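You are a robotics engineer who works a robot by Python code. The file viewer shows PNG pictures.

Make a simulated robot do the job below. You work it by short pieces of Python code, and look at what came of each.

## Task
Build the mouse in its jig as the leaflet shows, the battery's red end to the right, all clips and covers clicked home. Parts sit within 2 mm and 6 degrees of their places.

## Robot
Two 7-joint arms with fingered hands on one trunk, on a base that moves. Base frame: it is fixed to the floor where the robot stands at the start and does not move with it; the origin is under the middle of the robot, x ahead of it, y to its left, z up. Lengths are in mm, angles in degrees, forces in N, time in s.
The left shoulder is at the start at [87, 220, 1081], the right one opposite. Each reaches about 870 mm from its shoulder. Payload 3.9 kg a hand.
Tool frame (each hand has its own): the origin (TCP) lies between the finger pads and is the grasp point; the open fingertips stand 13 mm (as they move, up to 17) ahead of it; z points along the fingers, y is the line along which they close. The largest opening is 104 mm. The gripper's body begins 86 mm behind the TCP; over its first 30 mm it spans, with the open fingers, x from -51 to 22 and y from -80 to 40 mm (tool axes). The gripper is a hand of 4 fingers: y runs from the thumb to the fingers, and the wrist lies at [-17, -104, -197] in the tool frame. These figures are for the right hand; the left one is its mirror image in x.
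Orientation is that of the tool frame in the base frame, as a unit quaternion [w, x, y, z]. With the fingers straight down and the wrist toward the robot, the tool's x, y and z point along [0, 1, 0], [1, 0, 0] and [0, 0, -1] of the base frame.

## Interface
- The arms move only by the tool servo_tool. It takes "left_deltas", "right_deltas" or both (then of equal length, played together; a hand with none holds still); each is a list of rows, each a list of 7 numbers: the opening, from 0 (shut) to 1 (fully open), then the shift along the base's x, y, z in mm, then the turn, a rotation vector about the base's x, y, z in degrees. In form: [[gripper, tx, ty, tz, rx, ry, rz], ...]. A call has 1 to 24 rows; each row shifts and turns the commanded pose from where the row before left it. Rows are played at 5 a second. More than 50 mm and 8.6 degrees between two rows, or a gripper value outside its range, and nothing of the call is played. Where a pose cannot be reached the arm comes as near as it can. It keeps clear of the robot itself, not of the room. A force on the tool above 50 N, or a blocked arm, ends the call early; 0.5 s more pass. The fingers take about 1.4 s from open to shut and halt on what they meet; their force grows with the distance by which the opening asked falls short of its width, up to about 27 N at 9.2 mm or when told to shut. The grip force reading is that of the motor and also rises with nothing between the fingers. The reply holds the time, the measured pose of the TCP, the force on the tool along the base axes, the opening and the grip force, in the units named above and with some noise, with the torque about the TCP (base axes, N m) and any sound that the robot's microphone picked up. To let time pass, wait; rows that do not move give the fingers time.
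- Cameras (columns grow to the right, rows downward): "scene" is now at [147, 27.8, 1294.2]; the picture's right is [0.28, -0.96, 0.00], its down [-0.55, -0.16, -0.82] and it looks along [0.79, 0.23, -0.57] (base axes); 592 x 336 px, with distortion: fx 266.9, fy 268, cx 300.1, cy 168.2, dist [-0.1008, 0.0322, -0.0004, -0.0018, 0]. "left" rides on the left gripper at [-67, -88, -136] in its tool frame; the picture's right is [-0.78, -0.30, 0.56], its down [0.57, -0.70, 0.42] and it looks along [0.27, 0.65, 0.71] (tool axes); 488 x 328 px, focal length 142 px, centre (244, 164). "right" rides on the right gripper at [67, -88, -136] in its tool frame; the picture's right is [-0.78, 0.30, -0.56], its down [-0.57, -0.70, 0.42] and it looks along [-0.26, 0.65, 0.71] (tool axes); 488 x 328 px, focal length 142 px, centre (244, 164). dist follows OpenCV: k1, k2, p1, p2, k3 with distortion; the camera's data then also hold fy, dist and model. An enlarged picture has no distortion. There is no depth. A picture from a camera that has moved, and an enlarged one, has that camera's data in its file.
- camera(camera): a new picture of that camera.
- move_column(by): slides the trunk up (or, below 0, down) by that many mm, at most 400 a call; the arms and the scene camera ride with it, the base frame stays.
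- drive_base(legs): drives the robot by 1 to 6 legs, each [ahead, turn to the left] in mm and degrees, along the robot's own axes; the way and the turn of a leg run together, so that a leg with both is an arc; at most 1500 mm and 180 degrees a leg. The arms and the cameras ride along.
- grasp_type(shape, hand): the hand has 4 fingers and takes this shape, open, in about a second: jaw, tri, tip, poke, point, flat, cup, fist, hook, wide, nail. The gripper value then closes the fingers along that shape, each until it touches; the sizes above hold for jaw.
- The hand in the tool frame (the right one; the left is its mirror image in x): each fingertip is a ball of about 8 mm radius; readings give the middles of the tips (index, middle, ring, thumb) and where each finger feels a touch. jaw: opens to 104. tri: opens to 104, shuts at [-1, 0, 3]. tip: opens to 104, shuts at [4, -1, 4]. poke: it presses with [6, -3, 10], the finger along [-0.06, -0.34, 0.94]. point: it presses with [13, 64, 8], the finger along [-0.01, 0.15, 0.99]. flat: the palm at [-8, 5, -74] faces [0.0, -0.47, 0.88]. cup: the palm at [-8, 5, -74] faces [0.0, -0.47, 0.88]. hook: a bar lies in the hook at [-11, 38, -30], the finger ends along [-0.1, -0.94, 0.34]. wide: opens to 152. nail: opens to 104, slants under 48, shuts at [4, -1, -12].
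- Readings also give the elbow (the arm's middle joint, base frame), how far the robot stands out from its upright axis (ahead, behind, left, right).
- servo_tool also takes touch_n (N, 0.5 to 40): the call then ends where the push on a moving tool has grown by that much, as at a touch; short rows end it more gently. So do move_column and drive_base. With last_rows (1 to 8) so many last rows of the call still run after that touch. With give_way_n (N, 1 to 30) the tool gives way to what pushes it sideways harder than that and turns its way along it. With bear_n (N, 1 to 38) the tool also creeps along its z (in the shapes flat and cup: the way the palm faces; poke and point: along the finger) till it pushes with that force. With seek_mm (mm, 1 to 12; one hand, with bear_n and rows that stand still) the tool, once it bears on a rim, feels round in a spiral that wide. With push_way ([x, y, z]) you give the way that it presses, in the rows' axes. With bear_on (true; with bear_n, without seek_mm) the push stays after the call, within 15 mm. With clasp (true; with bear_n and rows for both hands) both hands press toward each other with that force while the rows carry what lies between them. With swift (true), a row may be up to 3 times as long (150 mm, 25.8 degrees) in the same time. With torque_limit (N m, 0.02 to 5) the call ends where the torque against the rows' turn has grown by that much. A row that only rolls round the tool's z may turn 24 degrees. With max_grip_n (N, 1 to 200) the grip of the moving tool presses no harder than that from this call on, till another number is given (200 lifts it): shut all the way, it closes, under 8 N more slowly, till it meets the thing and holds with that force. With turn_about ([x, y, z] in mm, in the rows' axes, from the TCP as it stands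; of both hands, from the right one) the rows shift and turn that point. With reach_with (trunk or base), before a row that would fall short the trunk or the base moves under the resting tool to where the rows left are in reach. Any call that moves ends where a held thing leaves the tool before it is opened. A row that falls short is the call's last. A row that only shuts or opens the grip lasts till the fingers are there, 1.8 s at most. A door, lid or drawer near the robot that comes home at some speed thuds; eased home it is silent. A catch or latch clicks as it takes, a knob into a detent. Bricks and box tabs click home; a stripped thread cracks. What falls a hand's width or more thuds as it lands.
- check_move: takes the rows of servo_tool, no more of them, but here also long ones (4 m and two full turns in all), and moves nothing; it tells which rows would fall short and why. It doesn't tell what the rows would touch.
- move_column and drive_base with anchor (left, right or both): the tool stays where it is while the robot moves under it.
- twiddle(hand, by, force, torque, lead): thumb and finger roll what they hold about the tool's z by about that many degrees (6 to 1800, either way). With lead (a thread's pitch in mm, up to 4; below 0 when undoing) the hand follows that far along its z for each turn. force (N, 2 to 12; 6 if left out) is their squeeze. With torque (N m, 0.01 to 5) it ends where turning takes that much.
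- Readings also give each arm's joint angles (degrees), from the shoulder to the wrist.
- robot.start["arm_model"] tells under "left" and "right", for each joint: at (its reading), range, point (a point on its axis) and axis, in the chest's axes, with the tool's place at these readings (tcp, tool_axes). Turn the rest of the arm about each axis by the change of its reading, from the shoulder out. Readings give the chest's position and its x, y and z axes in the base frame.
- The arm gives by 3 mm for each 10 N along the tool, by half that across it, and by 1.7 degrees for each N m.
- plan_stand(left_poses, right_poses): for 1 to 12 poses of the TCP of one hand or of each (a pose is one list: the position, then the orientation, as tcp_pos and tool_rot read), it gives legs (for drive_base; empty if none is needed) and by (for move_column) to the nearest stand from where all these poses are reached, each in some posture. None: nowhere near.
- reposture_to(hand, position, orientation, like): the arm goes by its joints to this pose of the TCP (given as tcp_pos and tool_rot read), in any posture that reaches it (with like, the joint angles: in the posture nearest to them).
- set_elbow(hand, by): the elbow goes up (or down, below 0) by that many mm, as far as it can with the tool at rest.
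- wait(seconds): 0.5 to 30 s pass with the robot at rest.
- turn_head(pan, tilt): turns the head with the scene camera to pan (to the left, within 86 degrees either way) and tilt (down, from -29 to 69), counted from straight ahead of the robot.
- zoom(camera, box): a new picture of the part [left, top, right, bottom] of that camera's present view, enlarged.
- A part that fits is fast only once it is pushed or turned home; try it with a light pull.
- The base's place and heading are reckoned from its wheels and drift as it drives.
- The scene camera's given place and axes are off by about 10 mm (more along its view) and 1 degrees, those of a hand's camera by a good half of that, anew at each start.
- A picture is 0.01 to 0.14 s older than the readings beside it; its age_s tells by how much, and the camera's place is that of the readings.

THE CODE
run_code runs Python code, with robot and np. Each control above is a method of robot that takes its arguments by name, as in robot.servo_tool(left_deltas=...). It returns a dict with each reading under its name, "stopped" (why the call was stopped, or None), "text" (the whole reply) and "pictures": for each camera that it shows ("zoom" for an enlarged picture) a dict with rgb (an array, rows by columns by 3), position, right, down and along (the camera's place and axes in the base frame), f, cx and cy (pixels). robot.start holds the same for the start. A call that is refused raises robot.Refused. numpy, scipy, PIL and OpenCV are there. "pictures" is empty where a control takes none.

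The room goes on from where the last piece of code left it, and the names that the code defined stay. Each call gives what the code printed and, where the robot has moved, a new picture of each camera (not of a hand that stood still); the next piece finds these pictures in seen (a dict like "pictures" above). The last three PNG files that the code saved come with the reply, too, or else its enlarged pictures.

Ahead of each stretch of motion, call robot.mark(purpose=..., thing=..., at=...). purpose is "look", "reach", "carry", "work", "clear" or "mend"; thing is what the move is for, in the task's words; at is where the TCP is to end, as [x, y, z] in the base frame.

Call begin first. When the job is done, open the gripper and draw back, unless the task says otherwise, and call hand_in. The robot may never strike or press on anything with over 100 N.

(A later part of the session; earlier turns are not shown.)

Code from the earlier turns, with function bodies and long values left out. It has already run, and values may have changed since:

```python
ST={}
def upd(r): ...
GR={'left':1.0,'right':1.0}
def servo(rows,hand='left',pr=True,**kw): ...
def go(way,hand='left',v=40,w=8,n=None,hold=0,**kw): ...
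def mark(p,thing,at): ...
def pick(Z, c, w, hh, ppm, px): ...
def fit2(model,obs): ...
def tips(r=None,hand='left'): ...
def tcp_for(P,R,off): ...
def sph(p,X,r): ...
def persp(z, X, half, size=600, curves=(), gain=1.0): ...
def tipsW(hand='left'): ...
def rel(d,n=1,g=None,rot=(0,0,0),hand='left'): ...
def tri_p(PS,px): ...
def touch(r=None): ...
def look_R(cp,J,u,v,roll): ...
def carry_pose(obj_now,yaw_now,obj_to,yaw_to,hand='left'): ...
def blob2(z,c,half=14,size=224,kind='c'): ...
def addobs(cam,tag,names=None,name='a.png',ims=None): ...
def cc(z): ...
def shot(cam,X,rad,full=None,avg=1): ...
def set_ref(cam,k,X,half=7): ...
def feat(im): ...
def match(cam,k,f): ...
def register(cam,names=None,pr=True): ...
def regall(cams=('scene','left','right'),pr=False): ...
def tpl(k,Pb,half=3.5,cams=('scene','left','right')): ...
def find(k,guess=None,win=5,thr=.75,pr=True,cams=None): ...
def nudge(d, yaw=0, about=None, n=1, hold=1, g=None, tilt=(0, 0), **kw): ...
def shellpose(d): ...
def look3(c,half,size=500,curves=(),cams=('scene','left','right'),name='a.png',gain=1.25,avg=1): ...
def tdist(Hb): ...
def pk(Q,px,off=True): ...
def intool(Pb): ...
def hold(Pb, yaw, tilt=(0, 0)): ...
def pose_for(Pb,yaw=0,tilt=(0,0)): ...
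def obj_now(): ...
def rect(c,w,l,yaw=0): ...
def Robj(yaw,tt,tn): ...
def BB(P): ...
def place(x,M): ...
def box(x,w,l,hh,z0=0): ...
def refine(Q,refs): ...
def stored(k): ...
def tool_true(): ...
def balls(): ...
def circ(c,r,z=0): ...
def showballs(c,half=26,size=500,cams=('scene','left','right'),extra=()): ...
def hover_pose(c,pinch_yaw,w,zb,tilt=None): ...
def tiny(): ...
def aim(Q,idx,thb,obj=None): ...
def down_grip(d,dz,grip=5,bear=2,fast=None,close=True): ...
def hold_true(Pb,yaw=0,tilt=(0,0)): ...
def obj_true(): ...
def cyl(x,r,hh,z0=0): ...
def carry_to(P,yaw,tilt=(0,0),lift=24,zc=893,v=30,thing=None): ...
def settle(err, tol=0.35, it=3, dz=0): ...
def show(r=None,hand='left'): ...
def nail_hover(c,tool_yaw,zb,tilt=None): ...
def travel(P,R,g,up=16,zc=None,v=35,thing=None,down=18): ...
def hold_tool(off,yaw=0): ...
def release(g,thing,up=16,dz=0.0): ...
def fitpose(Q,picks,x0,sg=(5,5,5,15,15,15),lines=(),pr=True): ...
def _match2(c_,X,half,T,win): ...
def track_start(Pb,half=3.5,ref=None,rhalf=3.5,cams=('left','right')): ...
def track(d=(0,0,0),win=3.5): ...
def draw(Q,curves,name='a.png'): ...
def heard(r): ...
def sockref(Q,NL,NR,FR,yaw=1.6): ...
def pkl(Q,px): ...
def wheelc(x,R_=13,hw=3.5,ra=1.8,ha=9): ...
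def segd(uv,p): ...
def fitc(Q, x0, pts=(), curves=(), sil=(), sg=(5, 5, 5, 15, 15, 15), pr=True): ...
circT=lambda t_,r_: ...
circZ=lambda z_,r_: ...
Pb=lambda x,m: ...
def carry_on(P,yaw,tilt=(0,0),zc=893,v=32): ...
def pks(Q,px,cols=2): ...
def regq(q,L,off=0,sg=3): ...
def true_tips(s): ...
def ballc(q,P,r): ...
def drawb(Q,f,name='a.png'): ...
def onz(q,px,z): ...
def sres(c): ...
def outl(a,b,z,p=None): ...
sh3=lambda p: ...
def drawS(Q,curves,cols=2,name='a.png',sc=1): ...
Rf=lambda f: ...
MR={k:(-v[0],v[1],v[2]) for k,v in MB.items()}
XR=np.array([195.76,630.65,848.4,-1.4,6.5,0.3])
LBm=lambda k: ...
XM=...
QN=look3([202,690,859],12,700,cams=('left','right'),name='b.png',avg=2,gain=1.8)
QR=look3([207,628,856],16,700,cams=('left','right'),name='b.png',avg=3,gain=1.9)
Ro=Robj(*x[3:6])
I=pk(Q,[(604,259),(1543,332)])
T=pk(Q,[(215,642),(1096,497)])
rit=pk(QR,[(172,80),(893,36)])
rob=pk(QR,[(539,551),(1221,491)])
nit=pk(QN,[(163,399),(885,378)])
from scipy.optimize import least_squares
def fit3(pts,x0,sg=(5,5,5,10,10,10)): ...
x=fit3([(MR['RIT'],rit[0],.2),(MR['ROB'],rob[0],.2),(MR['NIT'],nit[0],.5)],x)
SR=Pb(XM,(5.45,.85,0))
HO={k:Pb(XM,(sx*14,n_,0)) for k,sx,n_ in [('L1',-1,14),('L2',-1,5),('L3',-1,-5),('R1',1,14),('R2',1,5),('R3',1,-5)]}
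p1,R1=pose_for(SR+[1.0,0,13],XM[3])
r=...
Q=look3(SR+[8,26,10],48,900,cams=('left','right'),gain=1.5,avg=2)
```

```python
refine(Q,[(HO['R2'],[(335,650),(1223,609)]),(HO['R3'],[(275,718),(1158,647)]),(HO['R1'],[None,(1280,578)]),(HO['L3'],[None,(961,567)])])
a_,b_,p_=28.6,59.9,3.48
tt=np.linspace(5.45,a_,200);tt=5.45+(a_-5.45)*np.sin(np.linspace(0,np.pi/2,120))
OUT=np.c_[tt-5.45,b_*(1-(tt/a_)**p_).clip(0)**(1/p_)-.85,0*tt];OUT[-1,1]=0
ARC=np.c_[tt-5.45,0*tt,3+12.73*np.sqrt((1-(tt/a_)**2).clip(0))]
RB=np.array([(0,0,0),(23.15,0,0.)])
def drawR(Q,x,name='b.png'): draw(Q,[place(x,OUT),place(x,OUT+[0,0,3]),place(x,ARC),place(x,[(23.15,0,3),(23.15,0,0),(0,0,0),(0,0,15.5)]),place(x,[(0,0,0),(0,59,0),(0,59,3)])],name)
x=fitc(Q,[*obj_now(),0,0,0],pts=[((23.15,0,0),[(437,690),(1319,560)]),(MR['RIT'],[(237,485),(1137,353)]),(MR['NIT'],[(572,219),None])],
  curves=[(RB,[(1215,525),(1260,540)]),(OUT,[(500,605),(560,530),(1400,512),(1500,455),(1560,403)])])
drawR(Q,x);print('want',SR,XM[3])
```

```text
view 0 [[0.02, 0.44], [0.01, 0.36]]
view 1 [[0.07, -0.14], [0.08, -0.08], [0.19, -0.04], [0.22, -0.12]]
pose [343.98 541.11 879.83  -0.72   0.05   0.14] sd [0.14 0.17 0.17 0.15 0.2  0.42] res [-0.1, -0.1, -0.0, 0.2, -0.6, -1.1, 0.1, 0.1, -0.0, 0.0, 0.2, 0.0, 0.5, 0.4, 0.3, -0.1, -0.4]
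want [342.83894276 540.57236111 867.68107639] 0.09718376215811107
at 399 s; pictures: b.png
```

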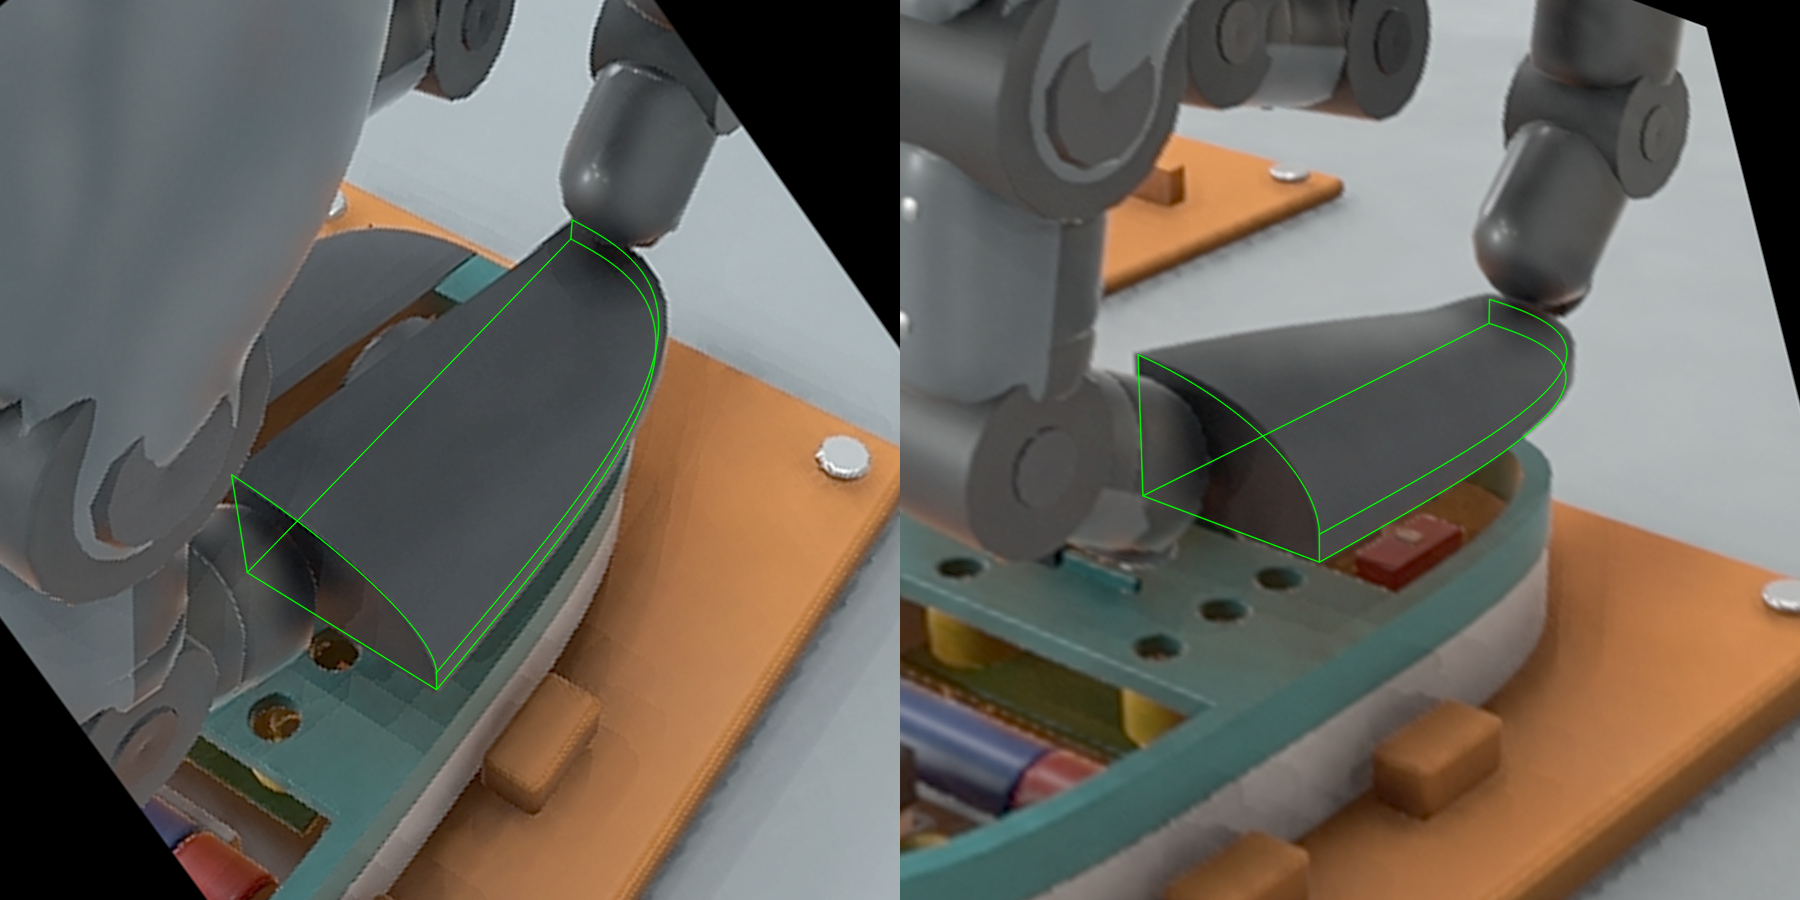

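```python
SIL=np.vstack([OUT,OUT+[0,0,3]])
x=fitc(Q,x,pts=[((23.15,0,0),[(437,690),(1319,560)]),(MR['RIT'],[None,(1137,353)])],
  curves=[(RB,[(1215,525),(1260,540)]),(OUT,[(500,605),(560,530),(1400,512),(1500,455)]),(ARC,[(262,497),(330,546),(1190,378),(1250,420)])],sil=[(SIL,[(667,320),(653,268),(655,390),(1574,355),(1566,330),(1560,403)])])
drawR(Q,x);print('ROB',Pb(x,(23.15,0,0)),'want',Pb(XM,(28.6,.9,0)),'pegs',Pb(x,(8.55,8.6,-3.8)),'want',Pb(XM,(14,9.5,0)))
```

```text
pose [344.   541.47 879.82  -1.88   0.7   -0.56] sd [0.14 0.15 0.16 0.14 0.2  0.43] res [-0.2, -0.1, -0.1, -0.0, 0.1, 0.0, 0.4, 0.2, 0.5, 0.7, 0.2, -0.1, 0.3, -0.0, -0.2, -0.3, -0.1, -0.3, -0.1, -0.0, 0.2, -0.0]
ROB [367.13397506 540.71535546 880.03496895] want [365.98882455 540.66162744 867.683157  ] pegs [352.86036597 549.8349788  876.20658111] want [351.37425847 549.23685092 867.68248155]
at 399 s; pictures: b.png
```

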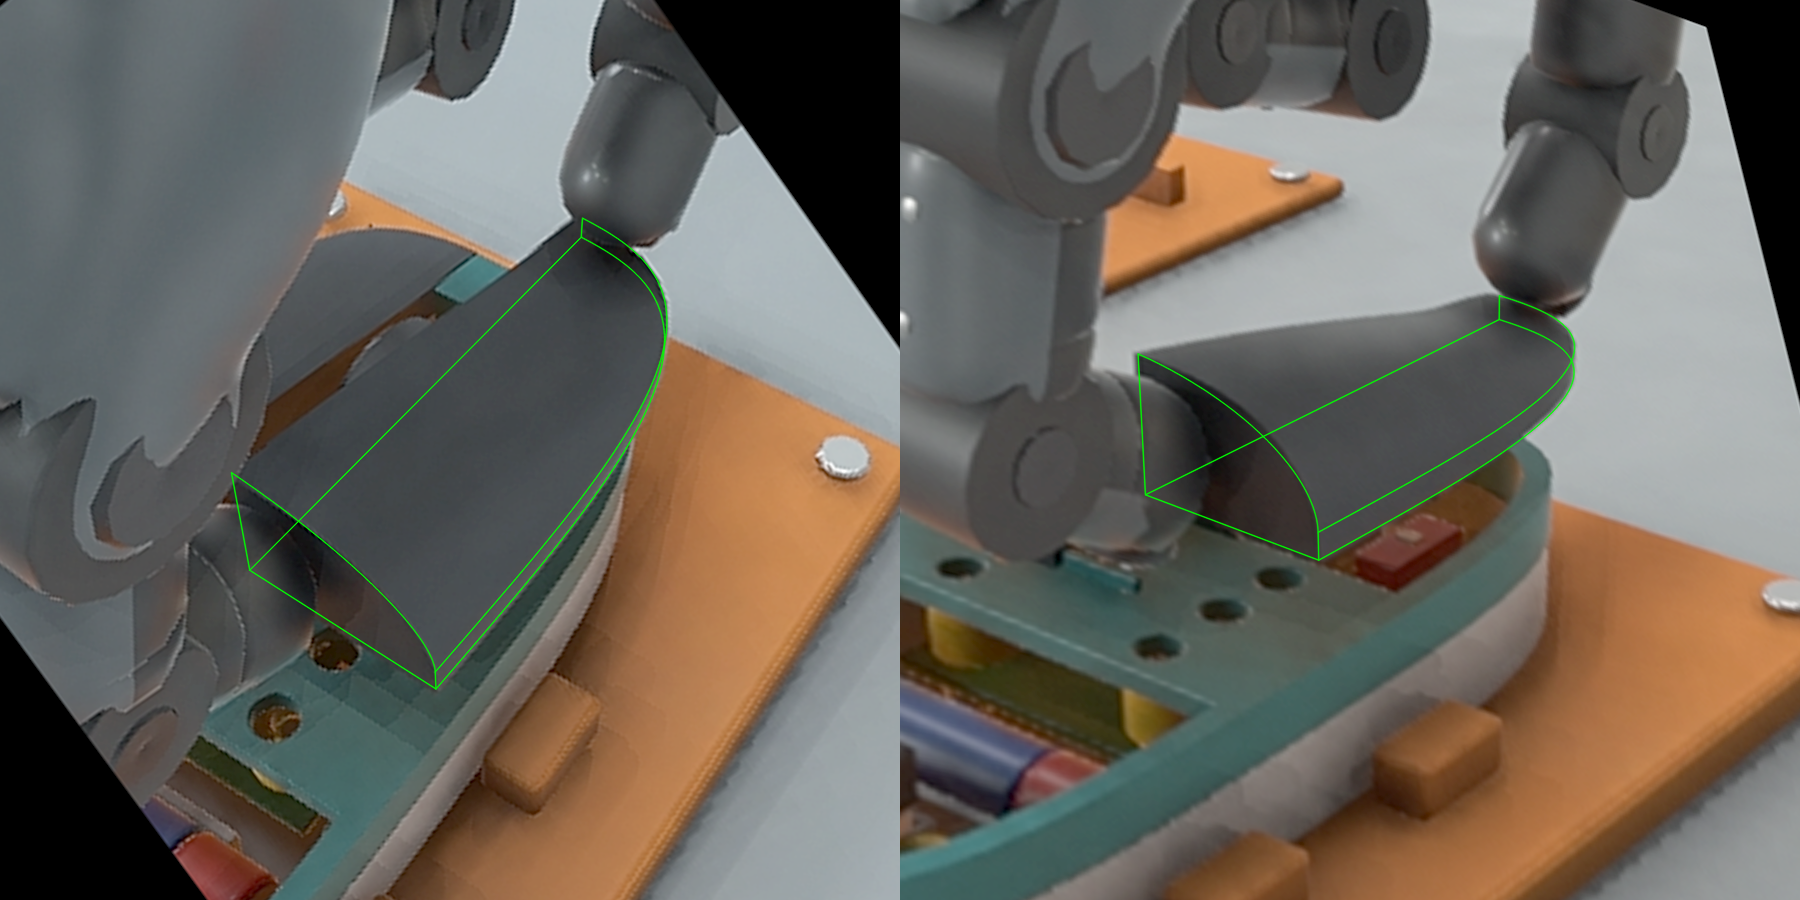

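```python
r=nudge((-1.3,-.45,-6.7),yaw=1.3,about=(352.75,549.7,876.2),n=3,hold=1);touch()
regall(('right',));register('left',['jFL','jFR','jNL','jNR','tNR','tFR'])
Q=look3(SR+[8,26,6],48,900,cams=('left','right'),gain=1.5,avg=2)
```

```text
t399.4 tcp [345.5 568.7 876. ] yaw 7.3 tilt [2.  5.4] F [-0.1 -0.1  0. ] w 56.7 g 8.1 cz 1268.1  
   asked [-1.71 -0.58 -6.7 ] read [-1.5   0.85 -6.3 ]
['left_touch: [[-4.6, 30.8, 3.4], -, -, [-1.0, -27.3, -6.3]]']
left ['jFR', 'jNL', 'jNR'] max res 0.07 d [ 0.02  0.01  0.08 -3.12 -0.72  2.2 ]
at 399 s; pictures: scene, left, a.png
```

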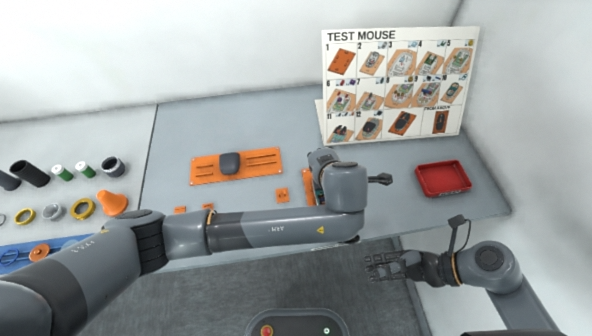

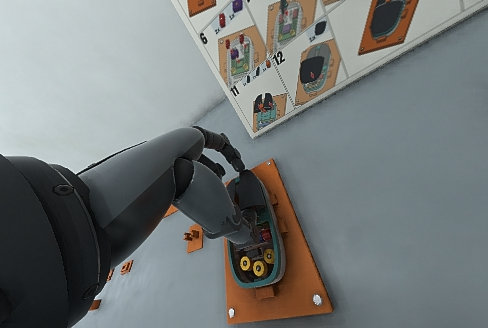

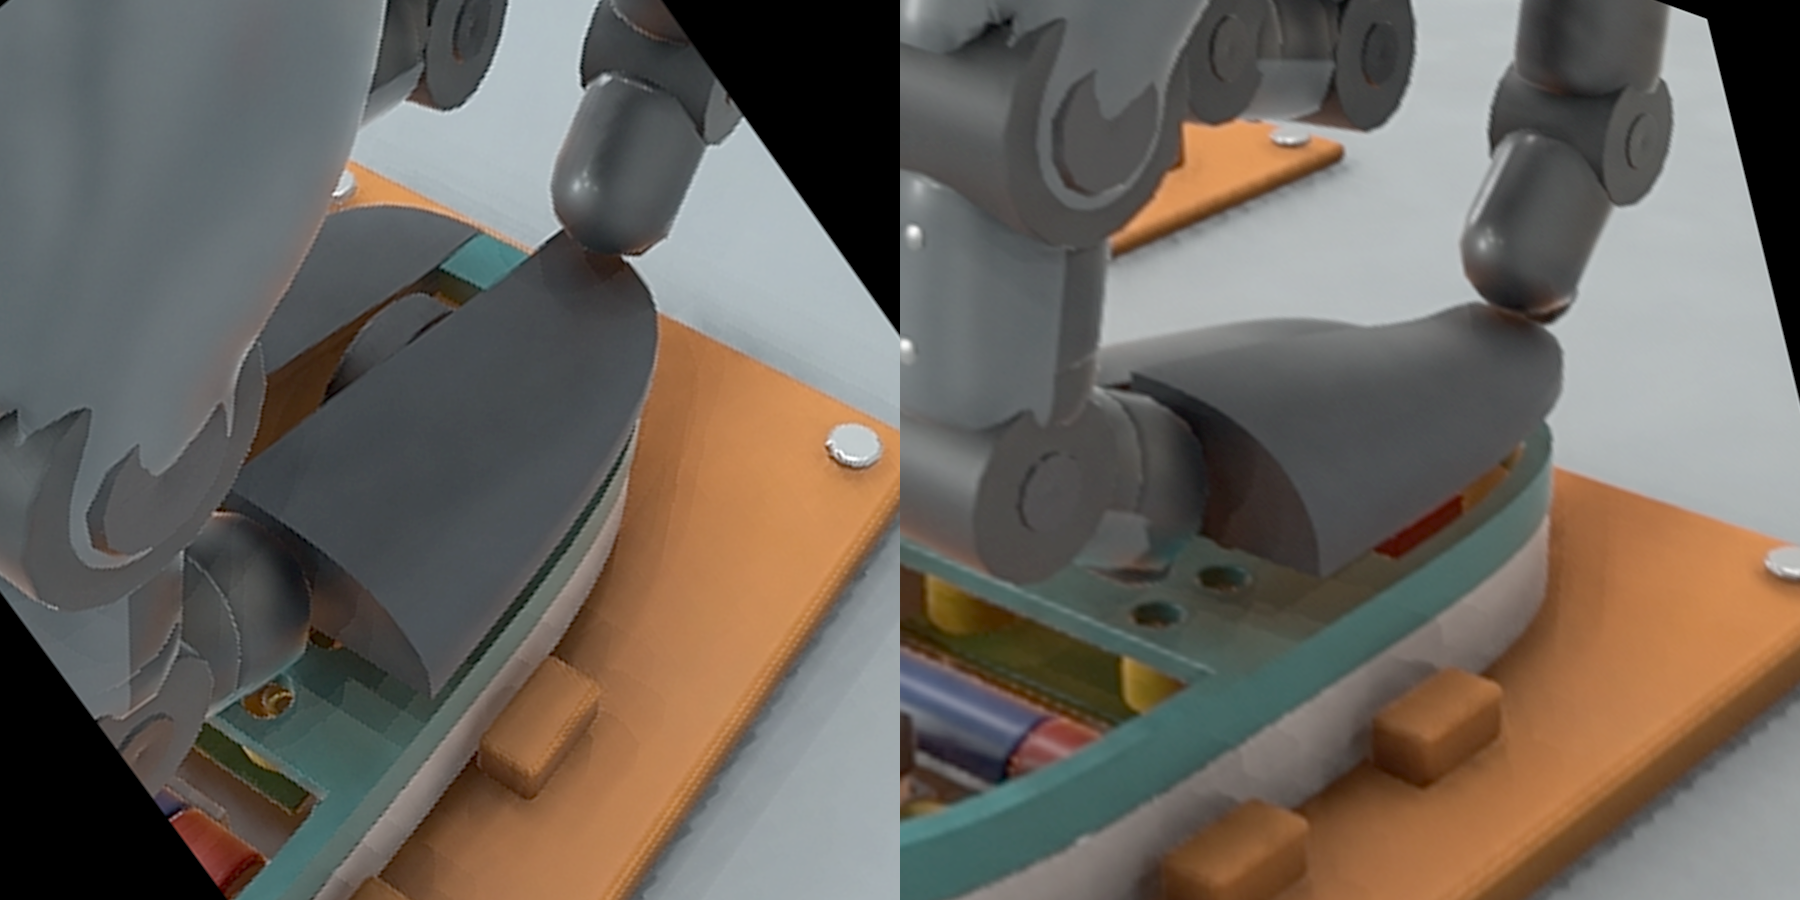

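```python
refine(Q,[(HO['R3'],[(269,697),(1158,614)]),(HO['R2'],[None,(1224,577)])])
x=fitc(Q,x+[-1.2,-.5,-6.5,1.5,0,0],pts=[((23.15,0,0),[(431,700),(1320,577)]),(MR['RIT'],[None,(1132,373)])],
  curves=[(RB,[(1210,538),(1270,558),(345,647)]),(OUT,[(490,625),(560,532),(1400,528),(1500,468)]),(ARC,[(255,508),(325,557),(1185,397),(1250,440)])],sil=[(SIL,[(659,330),(645,280),(645,400),(1563,365),(1555,338),(1550,413)])])
print('ROB',Pb(x,(23.15,0,0)),pk(Q,[(431,700),(1320,577)]),'want',Pb(XM,(28.6,.9,0)),'pegs',Pb(x,(8.55,8.6,-3.8)),'want',Pb(XM,(14,9.5,0)))
QR=look3(Pb(XM,(16,3,3)),13,700,cams=('left','right'),gain=2.0,name='a.png',avg=4)
drawR(Q,x)
```

```text
view 0 [[0.29, 0.68]]
view 1 [[0.2, -0.06], [0.25, -0.01]]
pose [344.   540.76 874.34  -0.25   0.78  -0.71] sd [0.12 0.13 0.14 0.14 0.19 0.42] res [0.0, -0.1, -0.1, -0.0, 0.1, -0.1, 0.1, -0.1, 0.2, 0.3, 0.7, -0.1, -0.6, 0.3, -0.1, -0.1, -0.3, -0.1, -0.3, 0.2, -0.1, 0.0, -0.1]
ROB [367.1463909  540.6524996  874.62308382] (array([367.29, 540.55, 874.69]), 0.08) want [365.98882455 540.66162744 867.683157  ] pegs [352.63162763 549.36831337 870.7609293 ] want [351.37425847 549.23685092 867.68248155]
at 399 s; pictures: a.png, b.png
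```

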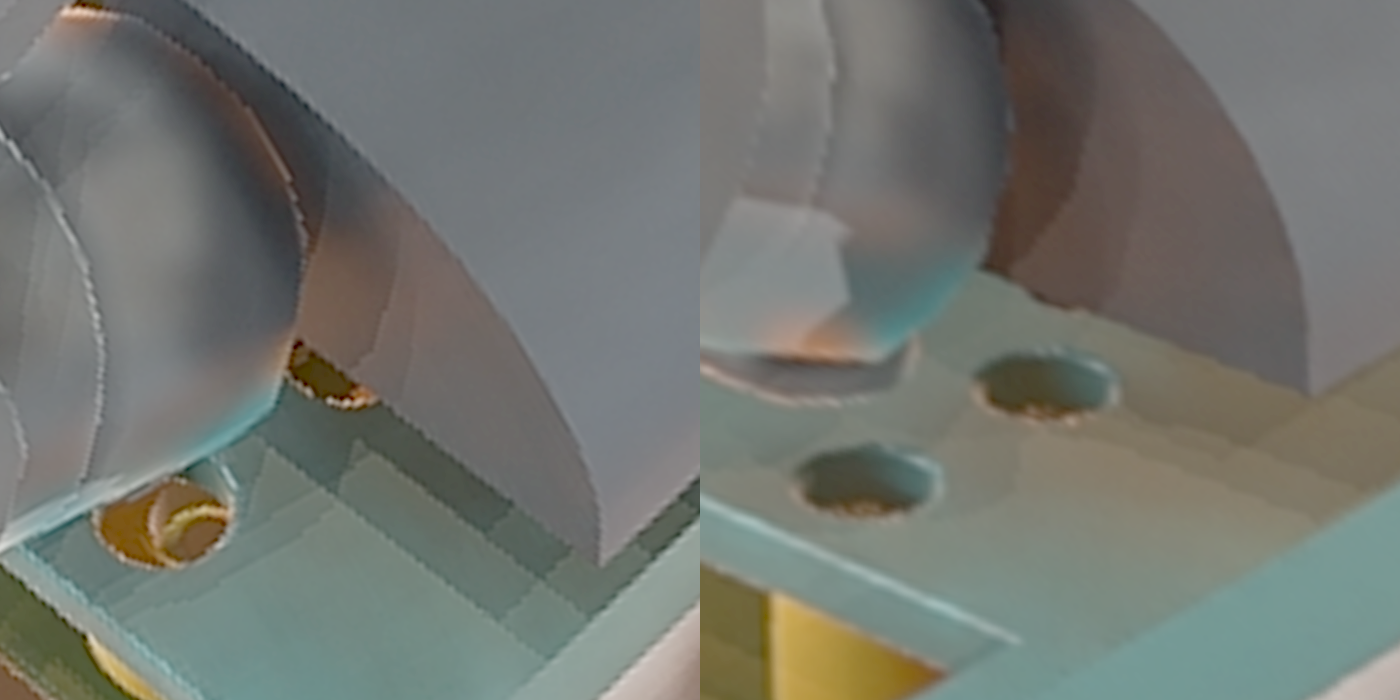

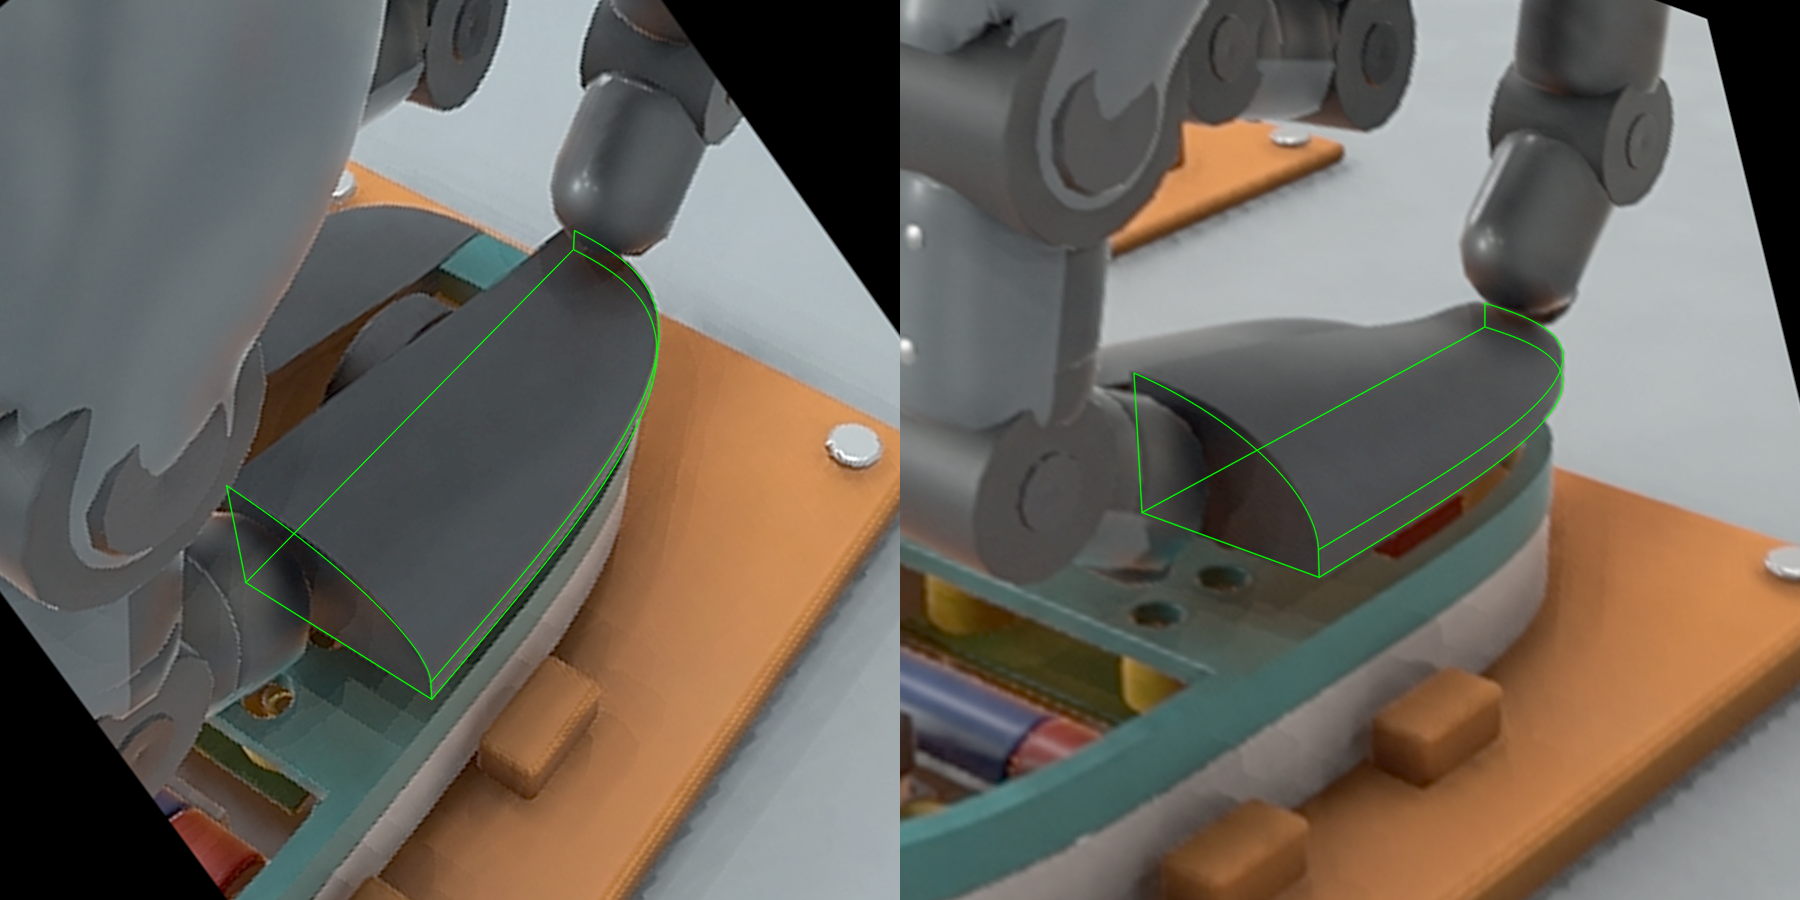

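```python
refine(QR,[(HO['R3'],[(165,511),(868,481)]),(HO['R2'],[None,(1046,385)])])
print(pk(QR,[(602,568),(1311,397)]),'want',Pb(XM,(28.6,.9,0)))
print([onz(QR[1],(358,297),z).round(2) for z in (870.3,870.8,871.3)],HO['R2'])
```

```text
view 0 [[0.07, 0.62]]
view 1 [[0.07, -0.04], [0.04, -0.01]]
(array([367.35, 540.78, 874.41]), 0.03) want [365.98882455 540.66162744 867.683157  ]
[array([350.31, 546.62, 870.3 ]), array([350.94, 545.9 , 870.8 ]), array([351.58, 545.17, 871.3 ])] [351.38189128 544.73685741 867.6821496 ]
at 399 s; pictures: none, as the robot has not moved
```

```python
mark('work','right button',ST['left'][0]-[0,0,6])
r=servo(rel((-0.9,0,-1),1)+rel((0,0,0),1));
regall(('right',));register('left',['jFL','jFR','jNL','jNR','tNR','tFR'])
QR=look3(Pb(XM,(16,3,3)),13,700,cams=('left','right'),gain=2.0,name='a.png',avg=3)
```

```text
t399.9 tcp [344.8 568.  875.3] yaw 7.3 tilt [2.  5.4] F [ 0.3 -0.1  0.2] w 56.7 g 8.4 cz 1268.1  
left ['jFR', 'jNL', 'jNR'] max res 0.10 d [ 0.04  0.04  0.16 -3.47 -0.77  1.89]
at 400 s; pictures: scene, a.png
```

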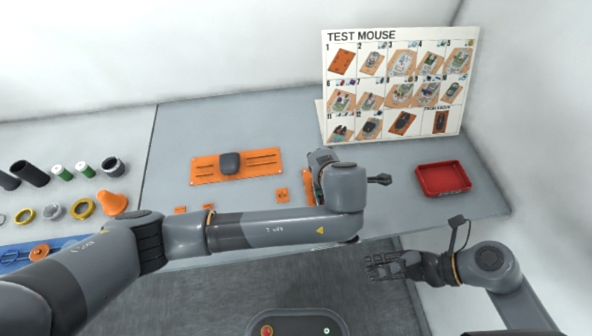

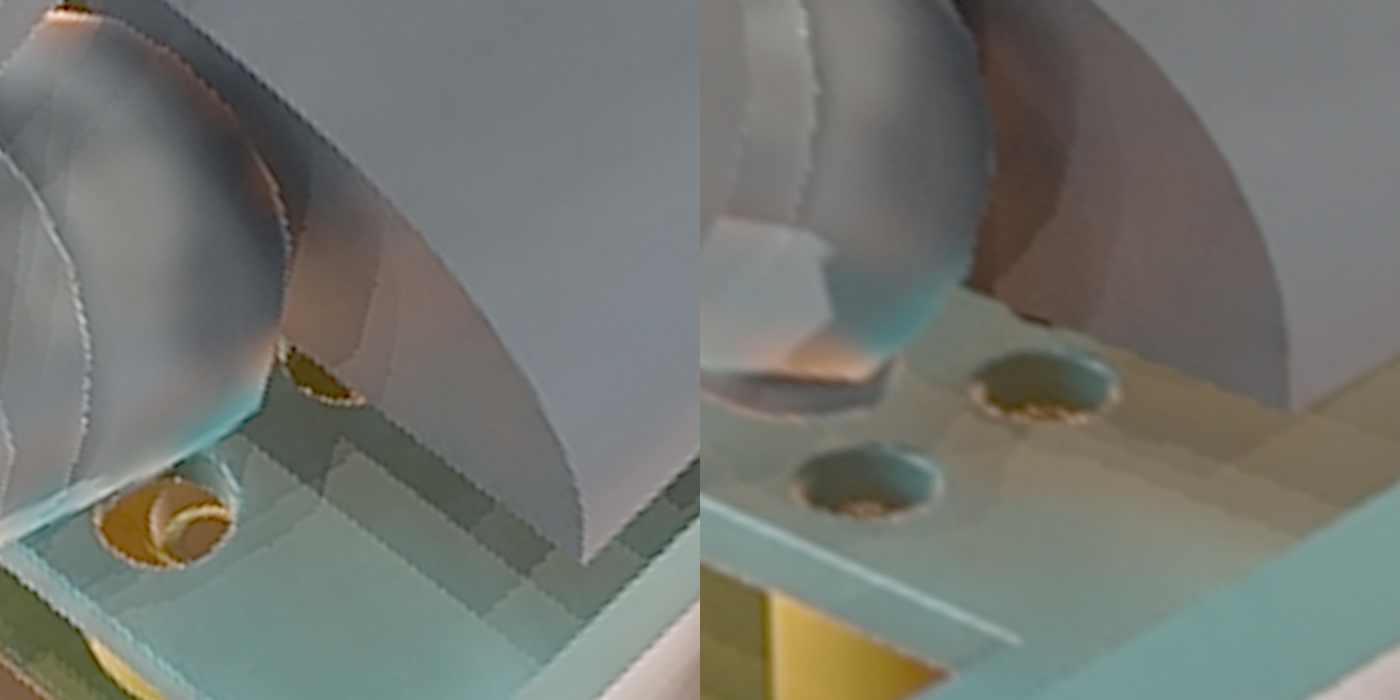

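```python
r=servo(rel((0,0.1,-8),8),touch_n=3.5);heard(r);tips();touch()
regall(('right',));register('left',['jFL','jFR','jNL','jNR','tNR','tFR'])
Q=look3(SR+[8,26,4],48,900,cams=('left','right'),gain=1.5,avg=2)
QR=look3(Pb(XM,(16,3,3)),13,700,cams=('left','right'),gain=2.0,name='b.png',avg=3)
```

```text
t401.8 tcp [344.6 567.8 872.9] yaw 7.3 tilt [2.1 5.5] F [-1.2  0.6  1.1] w 56.9 g 8.2 cz 1268.1 STOP stopped in row 7 (left hand): the force on the tool changed by as much as w 
HEARD: []
tool idx [-9.9 32.  -5.1] thb [  0.2 -33.4  -6.6] | idx [350.2 600.1 881.3] thb [348.4 534.1 876.4] mid [349.31 567.1  878.89] pinch yaw -1.6
['left_touch: [[-4.7, 30.7, 3.4], -, -, [-0.4, -28.2, -4.2]]']
left ['jFR', 'jNL', 'jNR'] max res 0.06 d [ 0.01  0.01  0.06 -2.38  0.13  2.04]
at 402 s; pictures: scene, left, a.png, b.png
```

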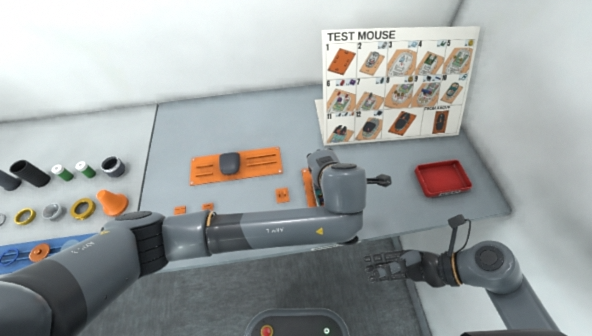

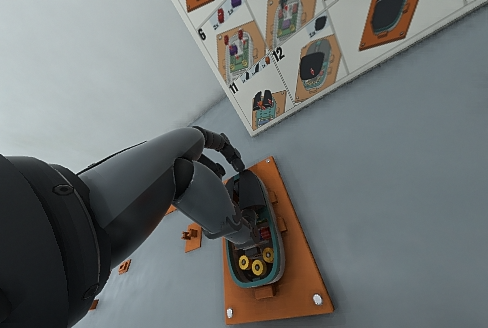

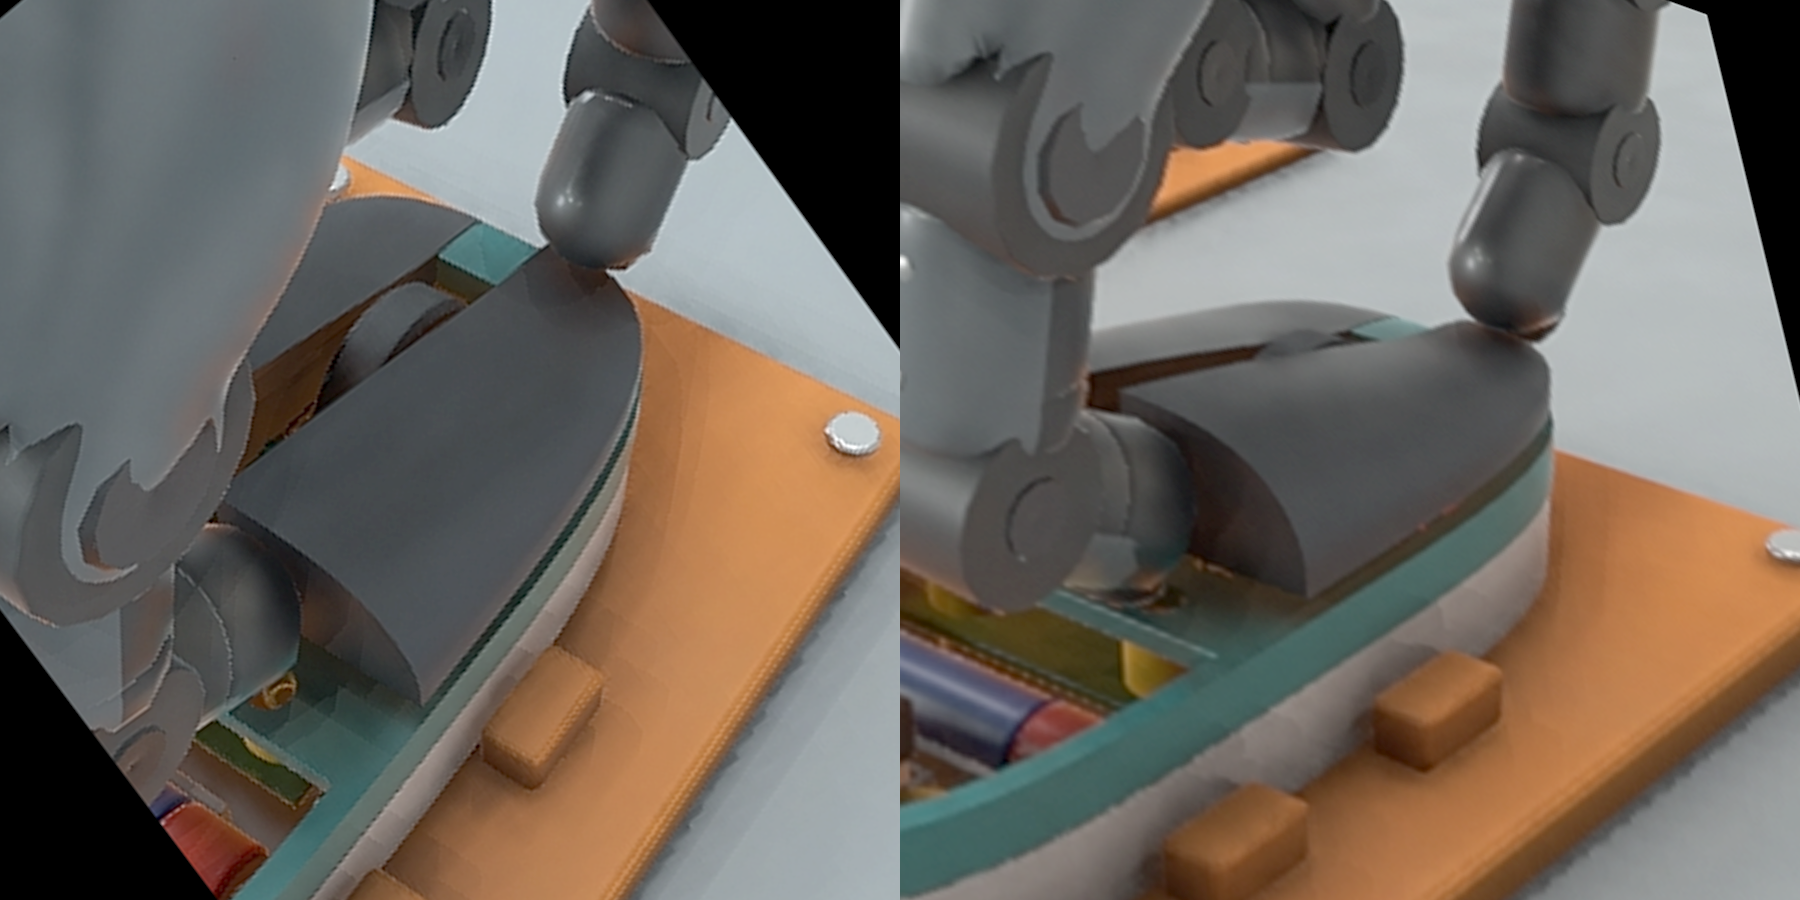

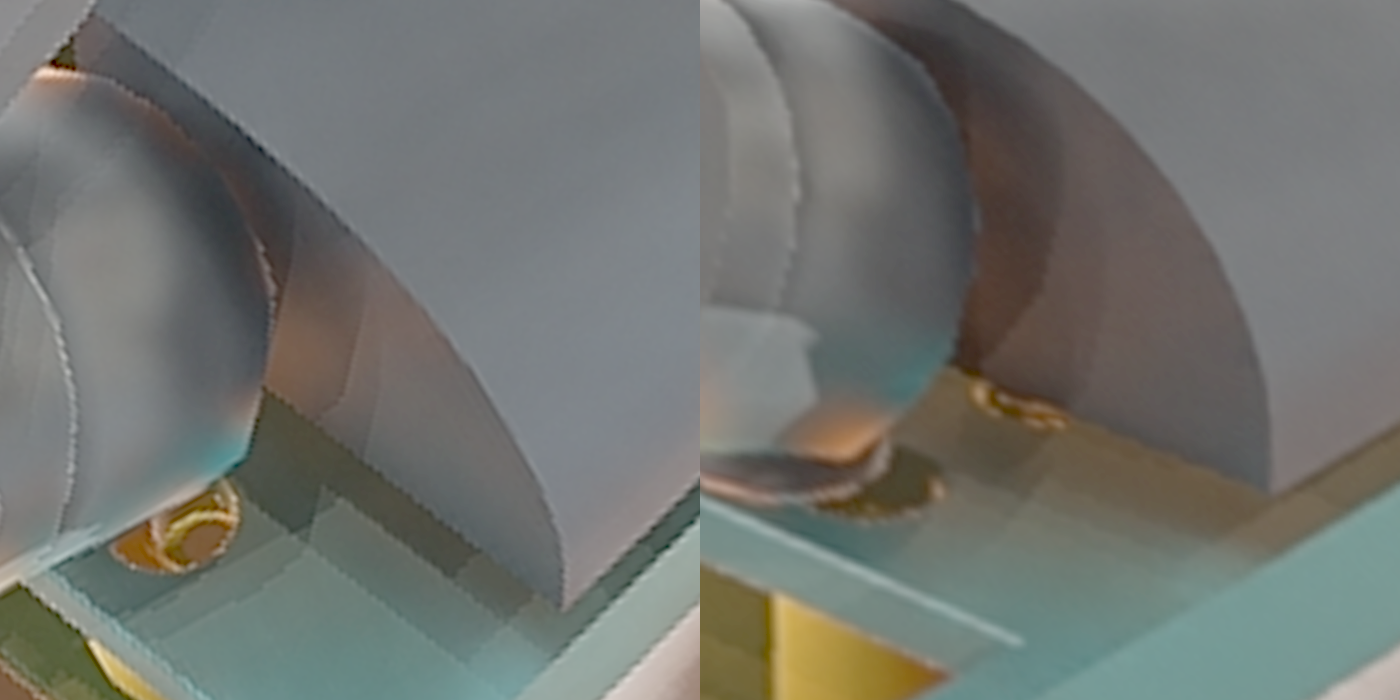

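```python
refine(QR,[(HO['R3'],[(169,517),(869,485)])])
print(pk(QR,[(565,611),(1271,494)]),'want',Pb(XM,(28.8,.9,0)))
refine(Q,[(HO['R3'],[(270,687),(1158,597)])])
x=fitc(Q,x+[-1.2,-.5,-3.5,0,0,0],pts=[((23.15,0,0),[(422,707),(1307,598)]),(MR['RIT'],[None,(1119,393)])],
  curves=[(RB,[(1200,559),(1260,580),(335,654)]),(OUT,[(480,632),(550,541),(1400,542),(1490,488)]),(ARC,[(245,520),(315,567),(1172,417),(1237,460)])],sil=[(SIL,[(642,340),(630,292),(632,405),(1551,385),(1542,357),(1538,432)])])
print('pegs',Pb(x,(8.3,8.6,-3.8)),'want',Pb(XM,(14,9.5,0)),'nose',Pb(x,(0,59,0)),Pb(XM,(5.7,59.85,0)))
```

```text
view 0 [[0.17, 0.76]]
view 1 [[0.11, 0.11]]
(array([365.84, 540.4 , 870.21]), 0.01) want [366.18882426 540.66196667 867.68317495]
view 0 [[0.32, 0.62]]
view 1 [[0.23, -0.12]]
pose [342.54 540.52 869.76  -0.27   0.43  -0.59] sd [0.12 0.13 0.15 0.14 0.2  0.46] res [-0.1, -0.0, -0.1, -0.0, 0.4, 0.0, 0.1, -0.1, 0.1, 0.3, 0.5, -0.2, -0.8, 0.5, 0.0, -0.1, -0.4, 0.0, -0.5, 0.2, -0.1, 0.1, -0.1]
pegs [350.91743025 549.10951124 866.11120503] want [351.37425847 549.23685092 867.68248155] nose [342.81479277 599.51825993 870.20941457] [342.98886783 599.57270012 867.68545113]
at 402 s; pictures: none, as the robot has not moved
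```

```python
mark('clear','right button',ST['left'][0]+[0,0,18])
r=servo(rel((0,0,0),1,g=.565)+rel((0,0,0),1));touch()
r=servo(rel((0,-2,3.5),1)+rel((0,0,16),2)+rel((0,0,0),1));heard(r);tips();touch()
regall(('right',));register('left',['jFL','jFR','jNL','jNR','tNR','tFR'])
Q=look3(SR+[8,24,8],48,900,cams=('left','right'),gain=1.5,avg=2)
```

```text
t402.9 tcp [344.7 567.2 872.6] yaw 7.3 tilt [2.  5.6] F [-0.5 -1.8  0. ] w 54.4 g 7.7 cz 1268.1 STOP stopped in row 2 (left hand): the held thing left the tool; the commanded p 
['left_mean force: [0.08, 0.01, 0.34]', 'left_touch: [-, -, -, [-1.8, -23.6, -7.2]]']
t404.4 tcp [343.6 565.2 892.2] yaw 7.3 tilt [2.  5.4] F [-0.4 -0.3  0. ] w 32.6 g 0.1 cz 1268.1  
HEARD: []
tool idx [ -8.8  21.  -12.3] thb [  0.  -25.7 -12.6] | idx [349.2 585.9 906.7] thb [346.4 538.7 902.4] mid [347.81 562.28 904.58] pinch yaw -3.4
[]
left ['jFL', 'jFR', 'jNL', 'jNR'] max res 0.14 d [-0.    0.06  0.03 -3.59 -0.06  1.54]
at 405 s; pictures: scene, left, a.png
```

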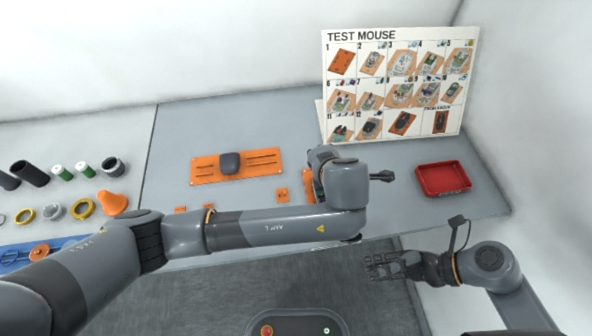

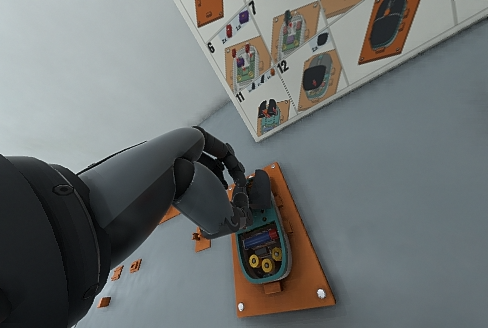

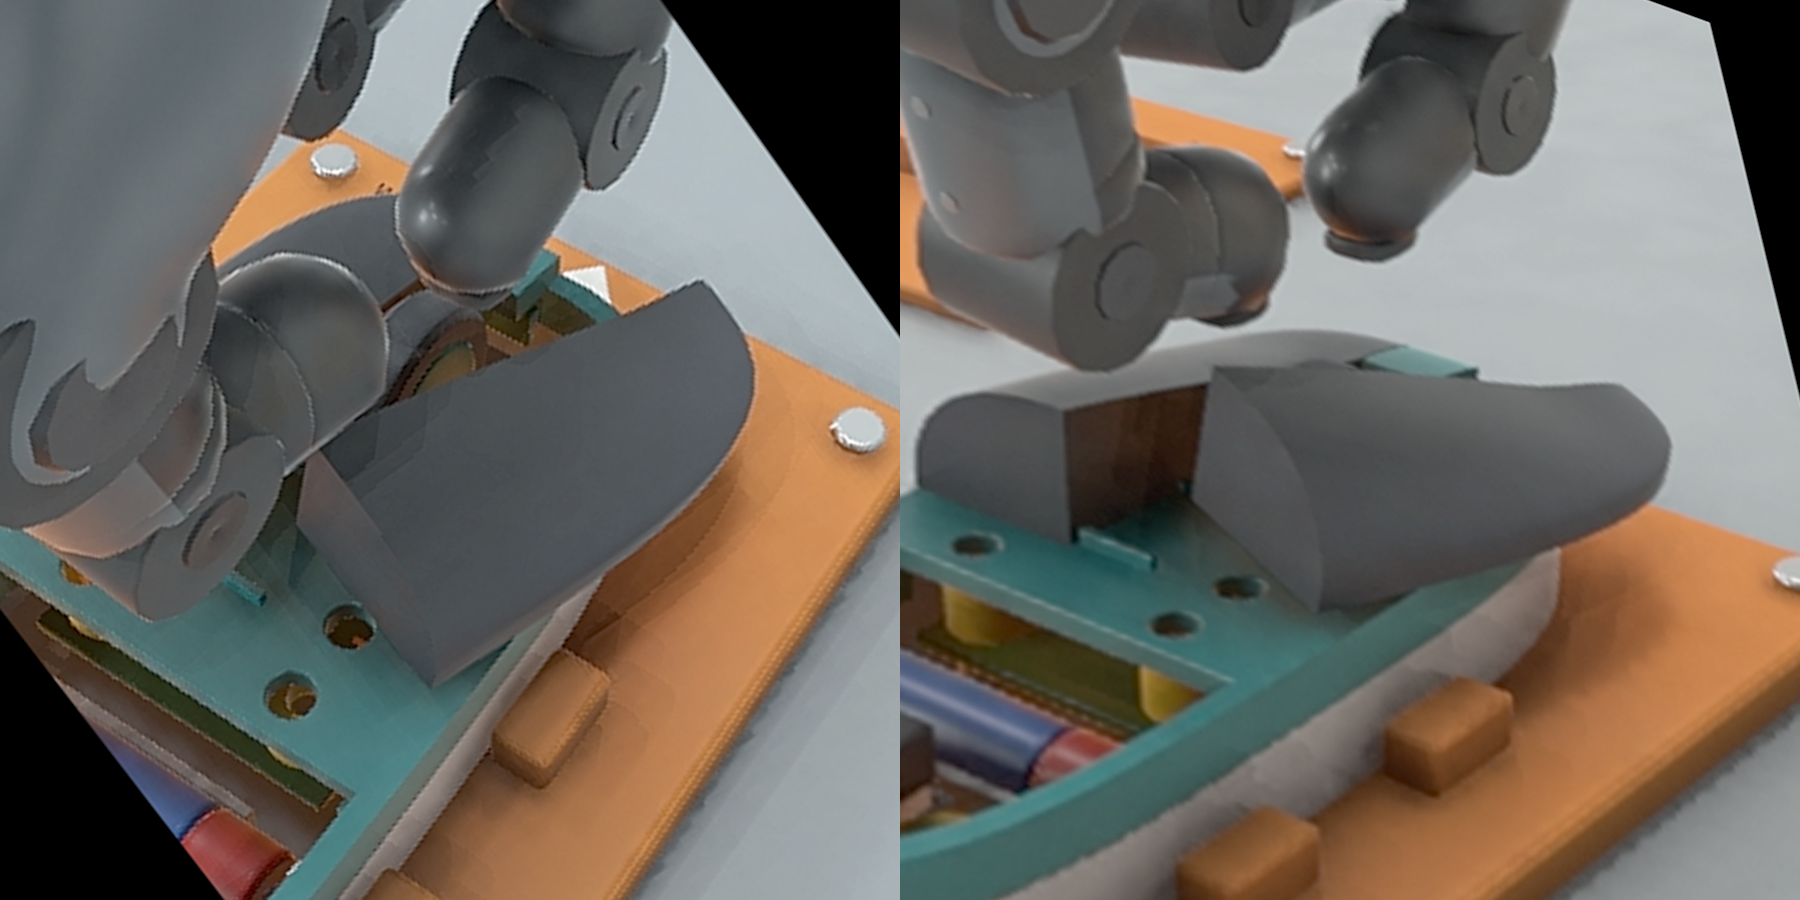

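```python
print(GR);print('\n'.join(l for l in ST['r']['text'].split('\n') if not l.startswith('right')))
XM2=fitpose(Q,[((14,5,0),[(349,626),(1241,587)]),((14,-5,0),[(290,696),(1175,624)]),((-14,-5,0),[None,(976,545)])],XM,sg=(3,3,.3,3,.05,.05))
x=fitc(Q,[346,550,871,-25,-3,3],pts=[((23.15,0,0),[(433,688),(1317,613)]),(MR['RIT'],[None,(1213,367)]),((0,0,0),[(297,523),(1193,497)]),(MR['NIT'],[(701,280),None])],
  curves=[(OUT,[(520,630),(620,560),(1420,590),(1560,547)])],sil=[(SIL,[(755,380),(740,330),(720,470),(1671,445),(1655,412),(1650,500)])])
drawR(Q,x)
Rm_=Robj(*XM2[3:6])
for nm,m_ in dict(RIB=(0,0,0),ROB=(23.15,0,0),NIB=(0,59,0),peg1=(8.3,4.1,-3.8),peg2=(8.3,13.1,-3.8),com=(9.8,22,4.5)).items(): print(nm,(Rm_.T@(Pb(x,m_)-XM2[:3])).round(1))
```

```text
{'left': 0.0, 'right': 1.0}
t: 404.4
left_tcp_pos: [654.6, 95.1, 892.2]
left_tool_rot: [0.038, 0.368, 0.928, 0.033]
left_force: [-0.5, 0.1, 0.0]
left_moment: [0.02, -0.03, -0.01]
left_width: 32.6
left_grasp_force: 0.1
left_shape: nail
left_fingertips: [[-8.8, 21.0, -12.3], [11.1, -2.5, -46.1], [30.2, -6.7, -54.2], [0.0, -25.7, -12.6]]
left_joint angles: [37.3, 14.0, -74.8, 99.7, -3.5, -97.2, 98.6]
left_elbow: [302.9, 264.0, 1045.3]
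left joints allow a turn about the tool's z of: [100.0, -30.0]
trunk travel left (down, up): [-721.0, 219.0]
robot x, y, heading: [206.4, -85.7, 31.5]
stands out: [537.0, 243.0, 306.0, 447.0]
chest position: [207.2, -81.6, 1268.1]
chest axes: [[0.8552, 0.5183, -0.0001], [-0.5183, 0.8552, 0.0001], [0.0001, -0.0001, 1.0]]
head pan, tilt: [-0.1, 57.1]
pose [338.32 539.5  867.97   0.2    0.    -0.01] sd [0.12 0.14 0.13 0.35 0.05 0.05] maxres 0.16
pose [342.29 549.02 873.4  -16.18  -2.74   9.67] sd [0.09 0.12 0.14 0.14 0.18 0.34] res [-0.1, 0.1, -0.0, -0.0, 0.1, 0.1, 0.1, -0.1, 0.1, 0.1, 0.4, 0.0, 0.1, 0.1, -0.3, -0.0, -0.1, 0.2, -0.3, -0.2, -0.2, -0.1]
RIB [4.  9.5 5.4]
ROB [25.9  2.9  2. ]
NIB [20.2 66.  -0. ]
peg1 [12.3 10.9  0.1]
peg2 [14.8 19.5 -0.8]
com [20.1 28.   6.4]
at 405 s; pictures: b.png
```

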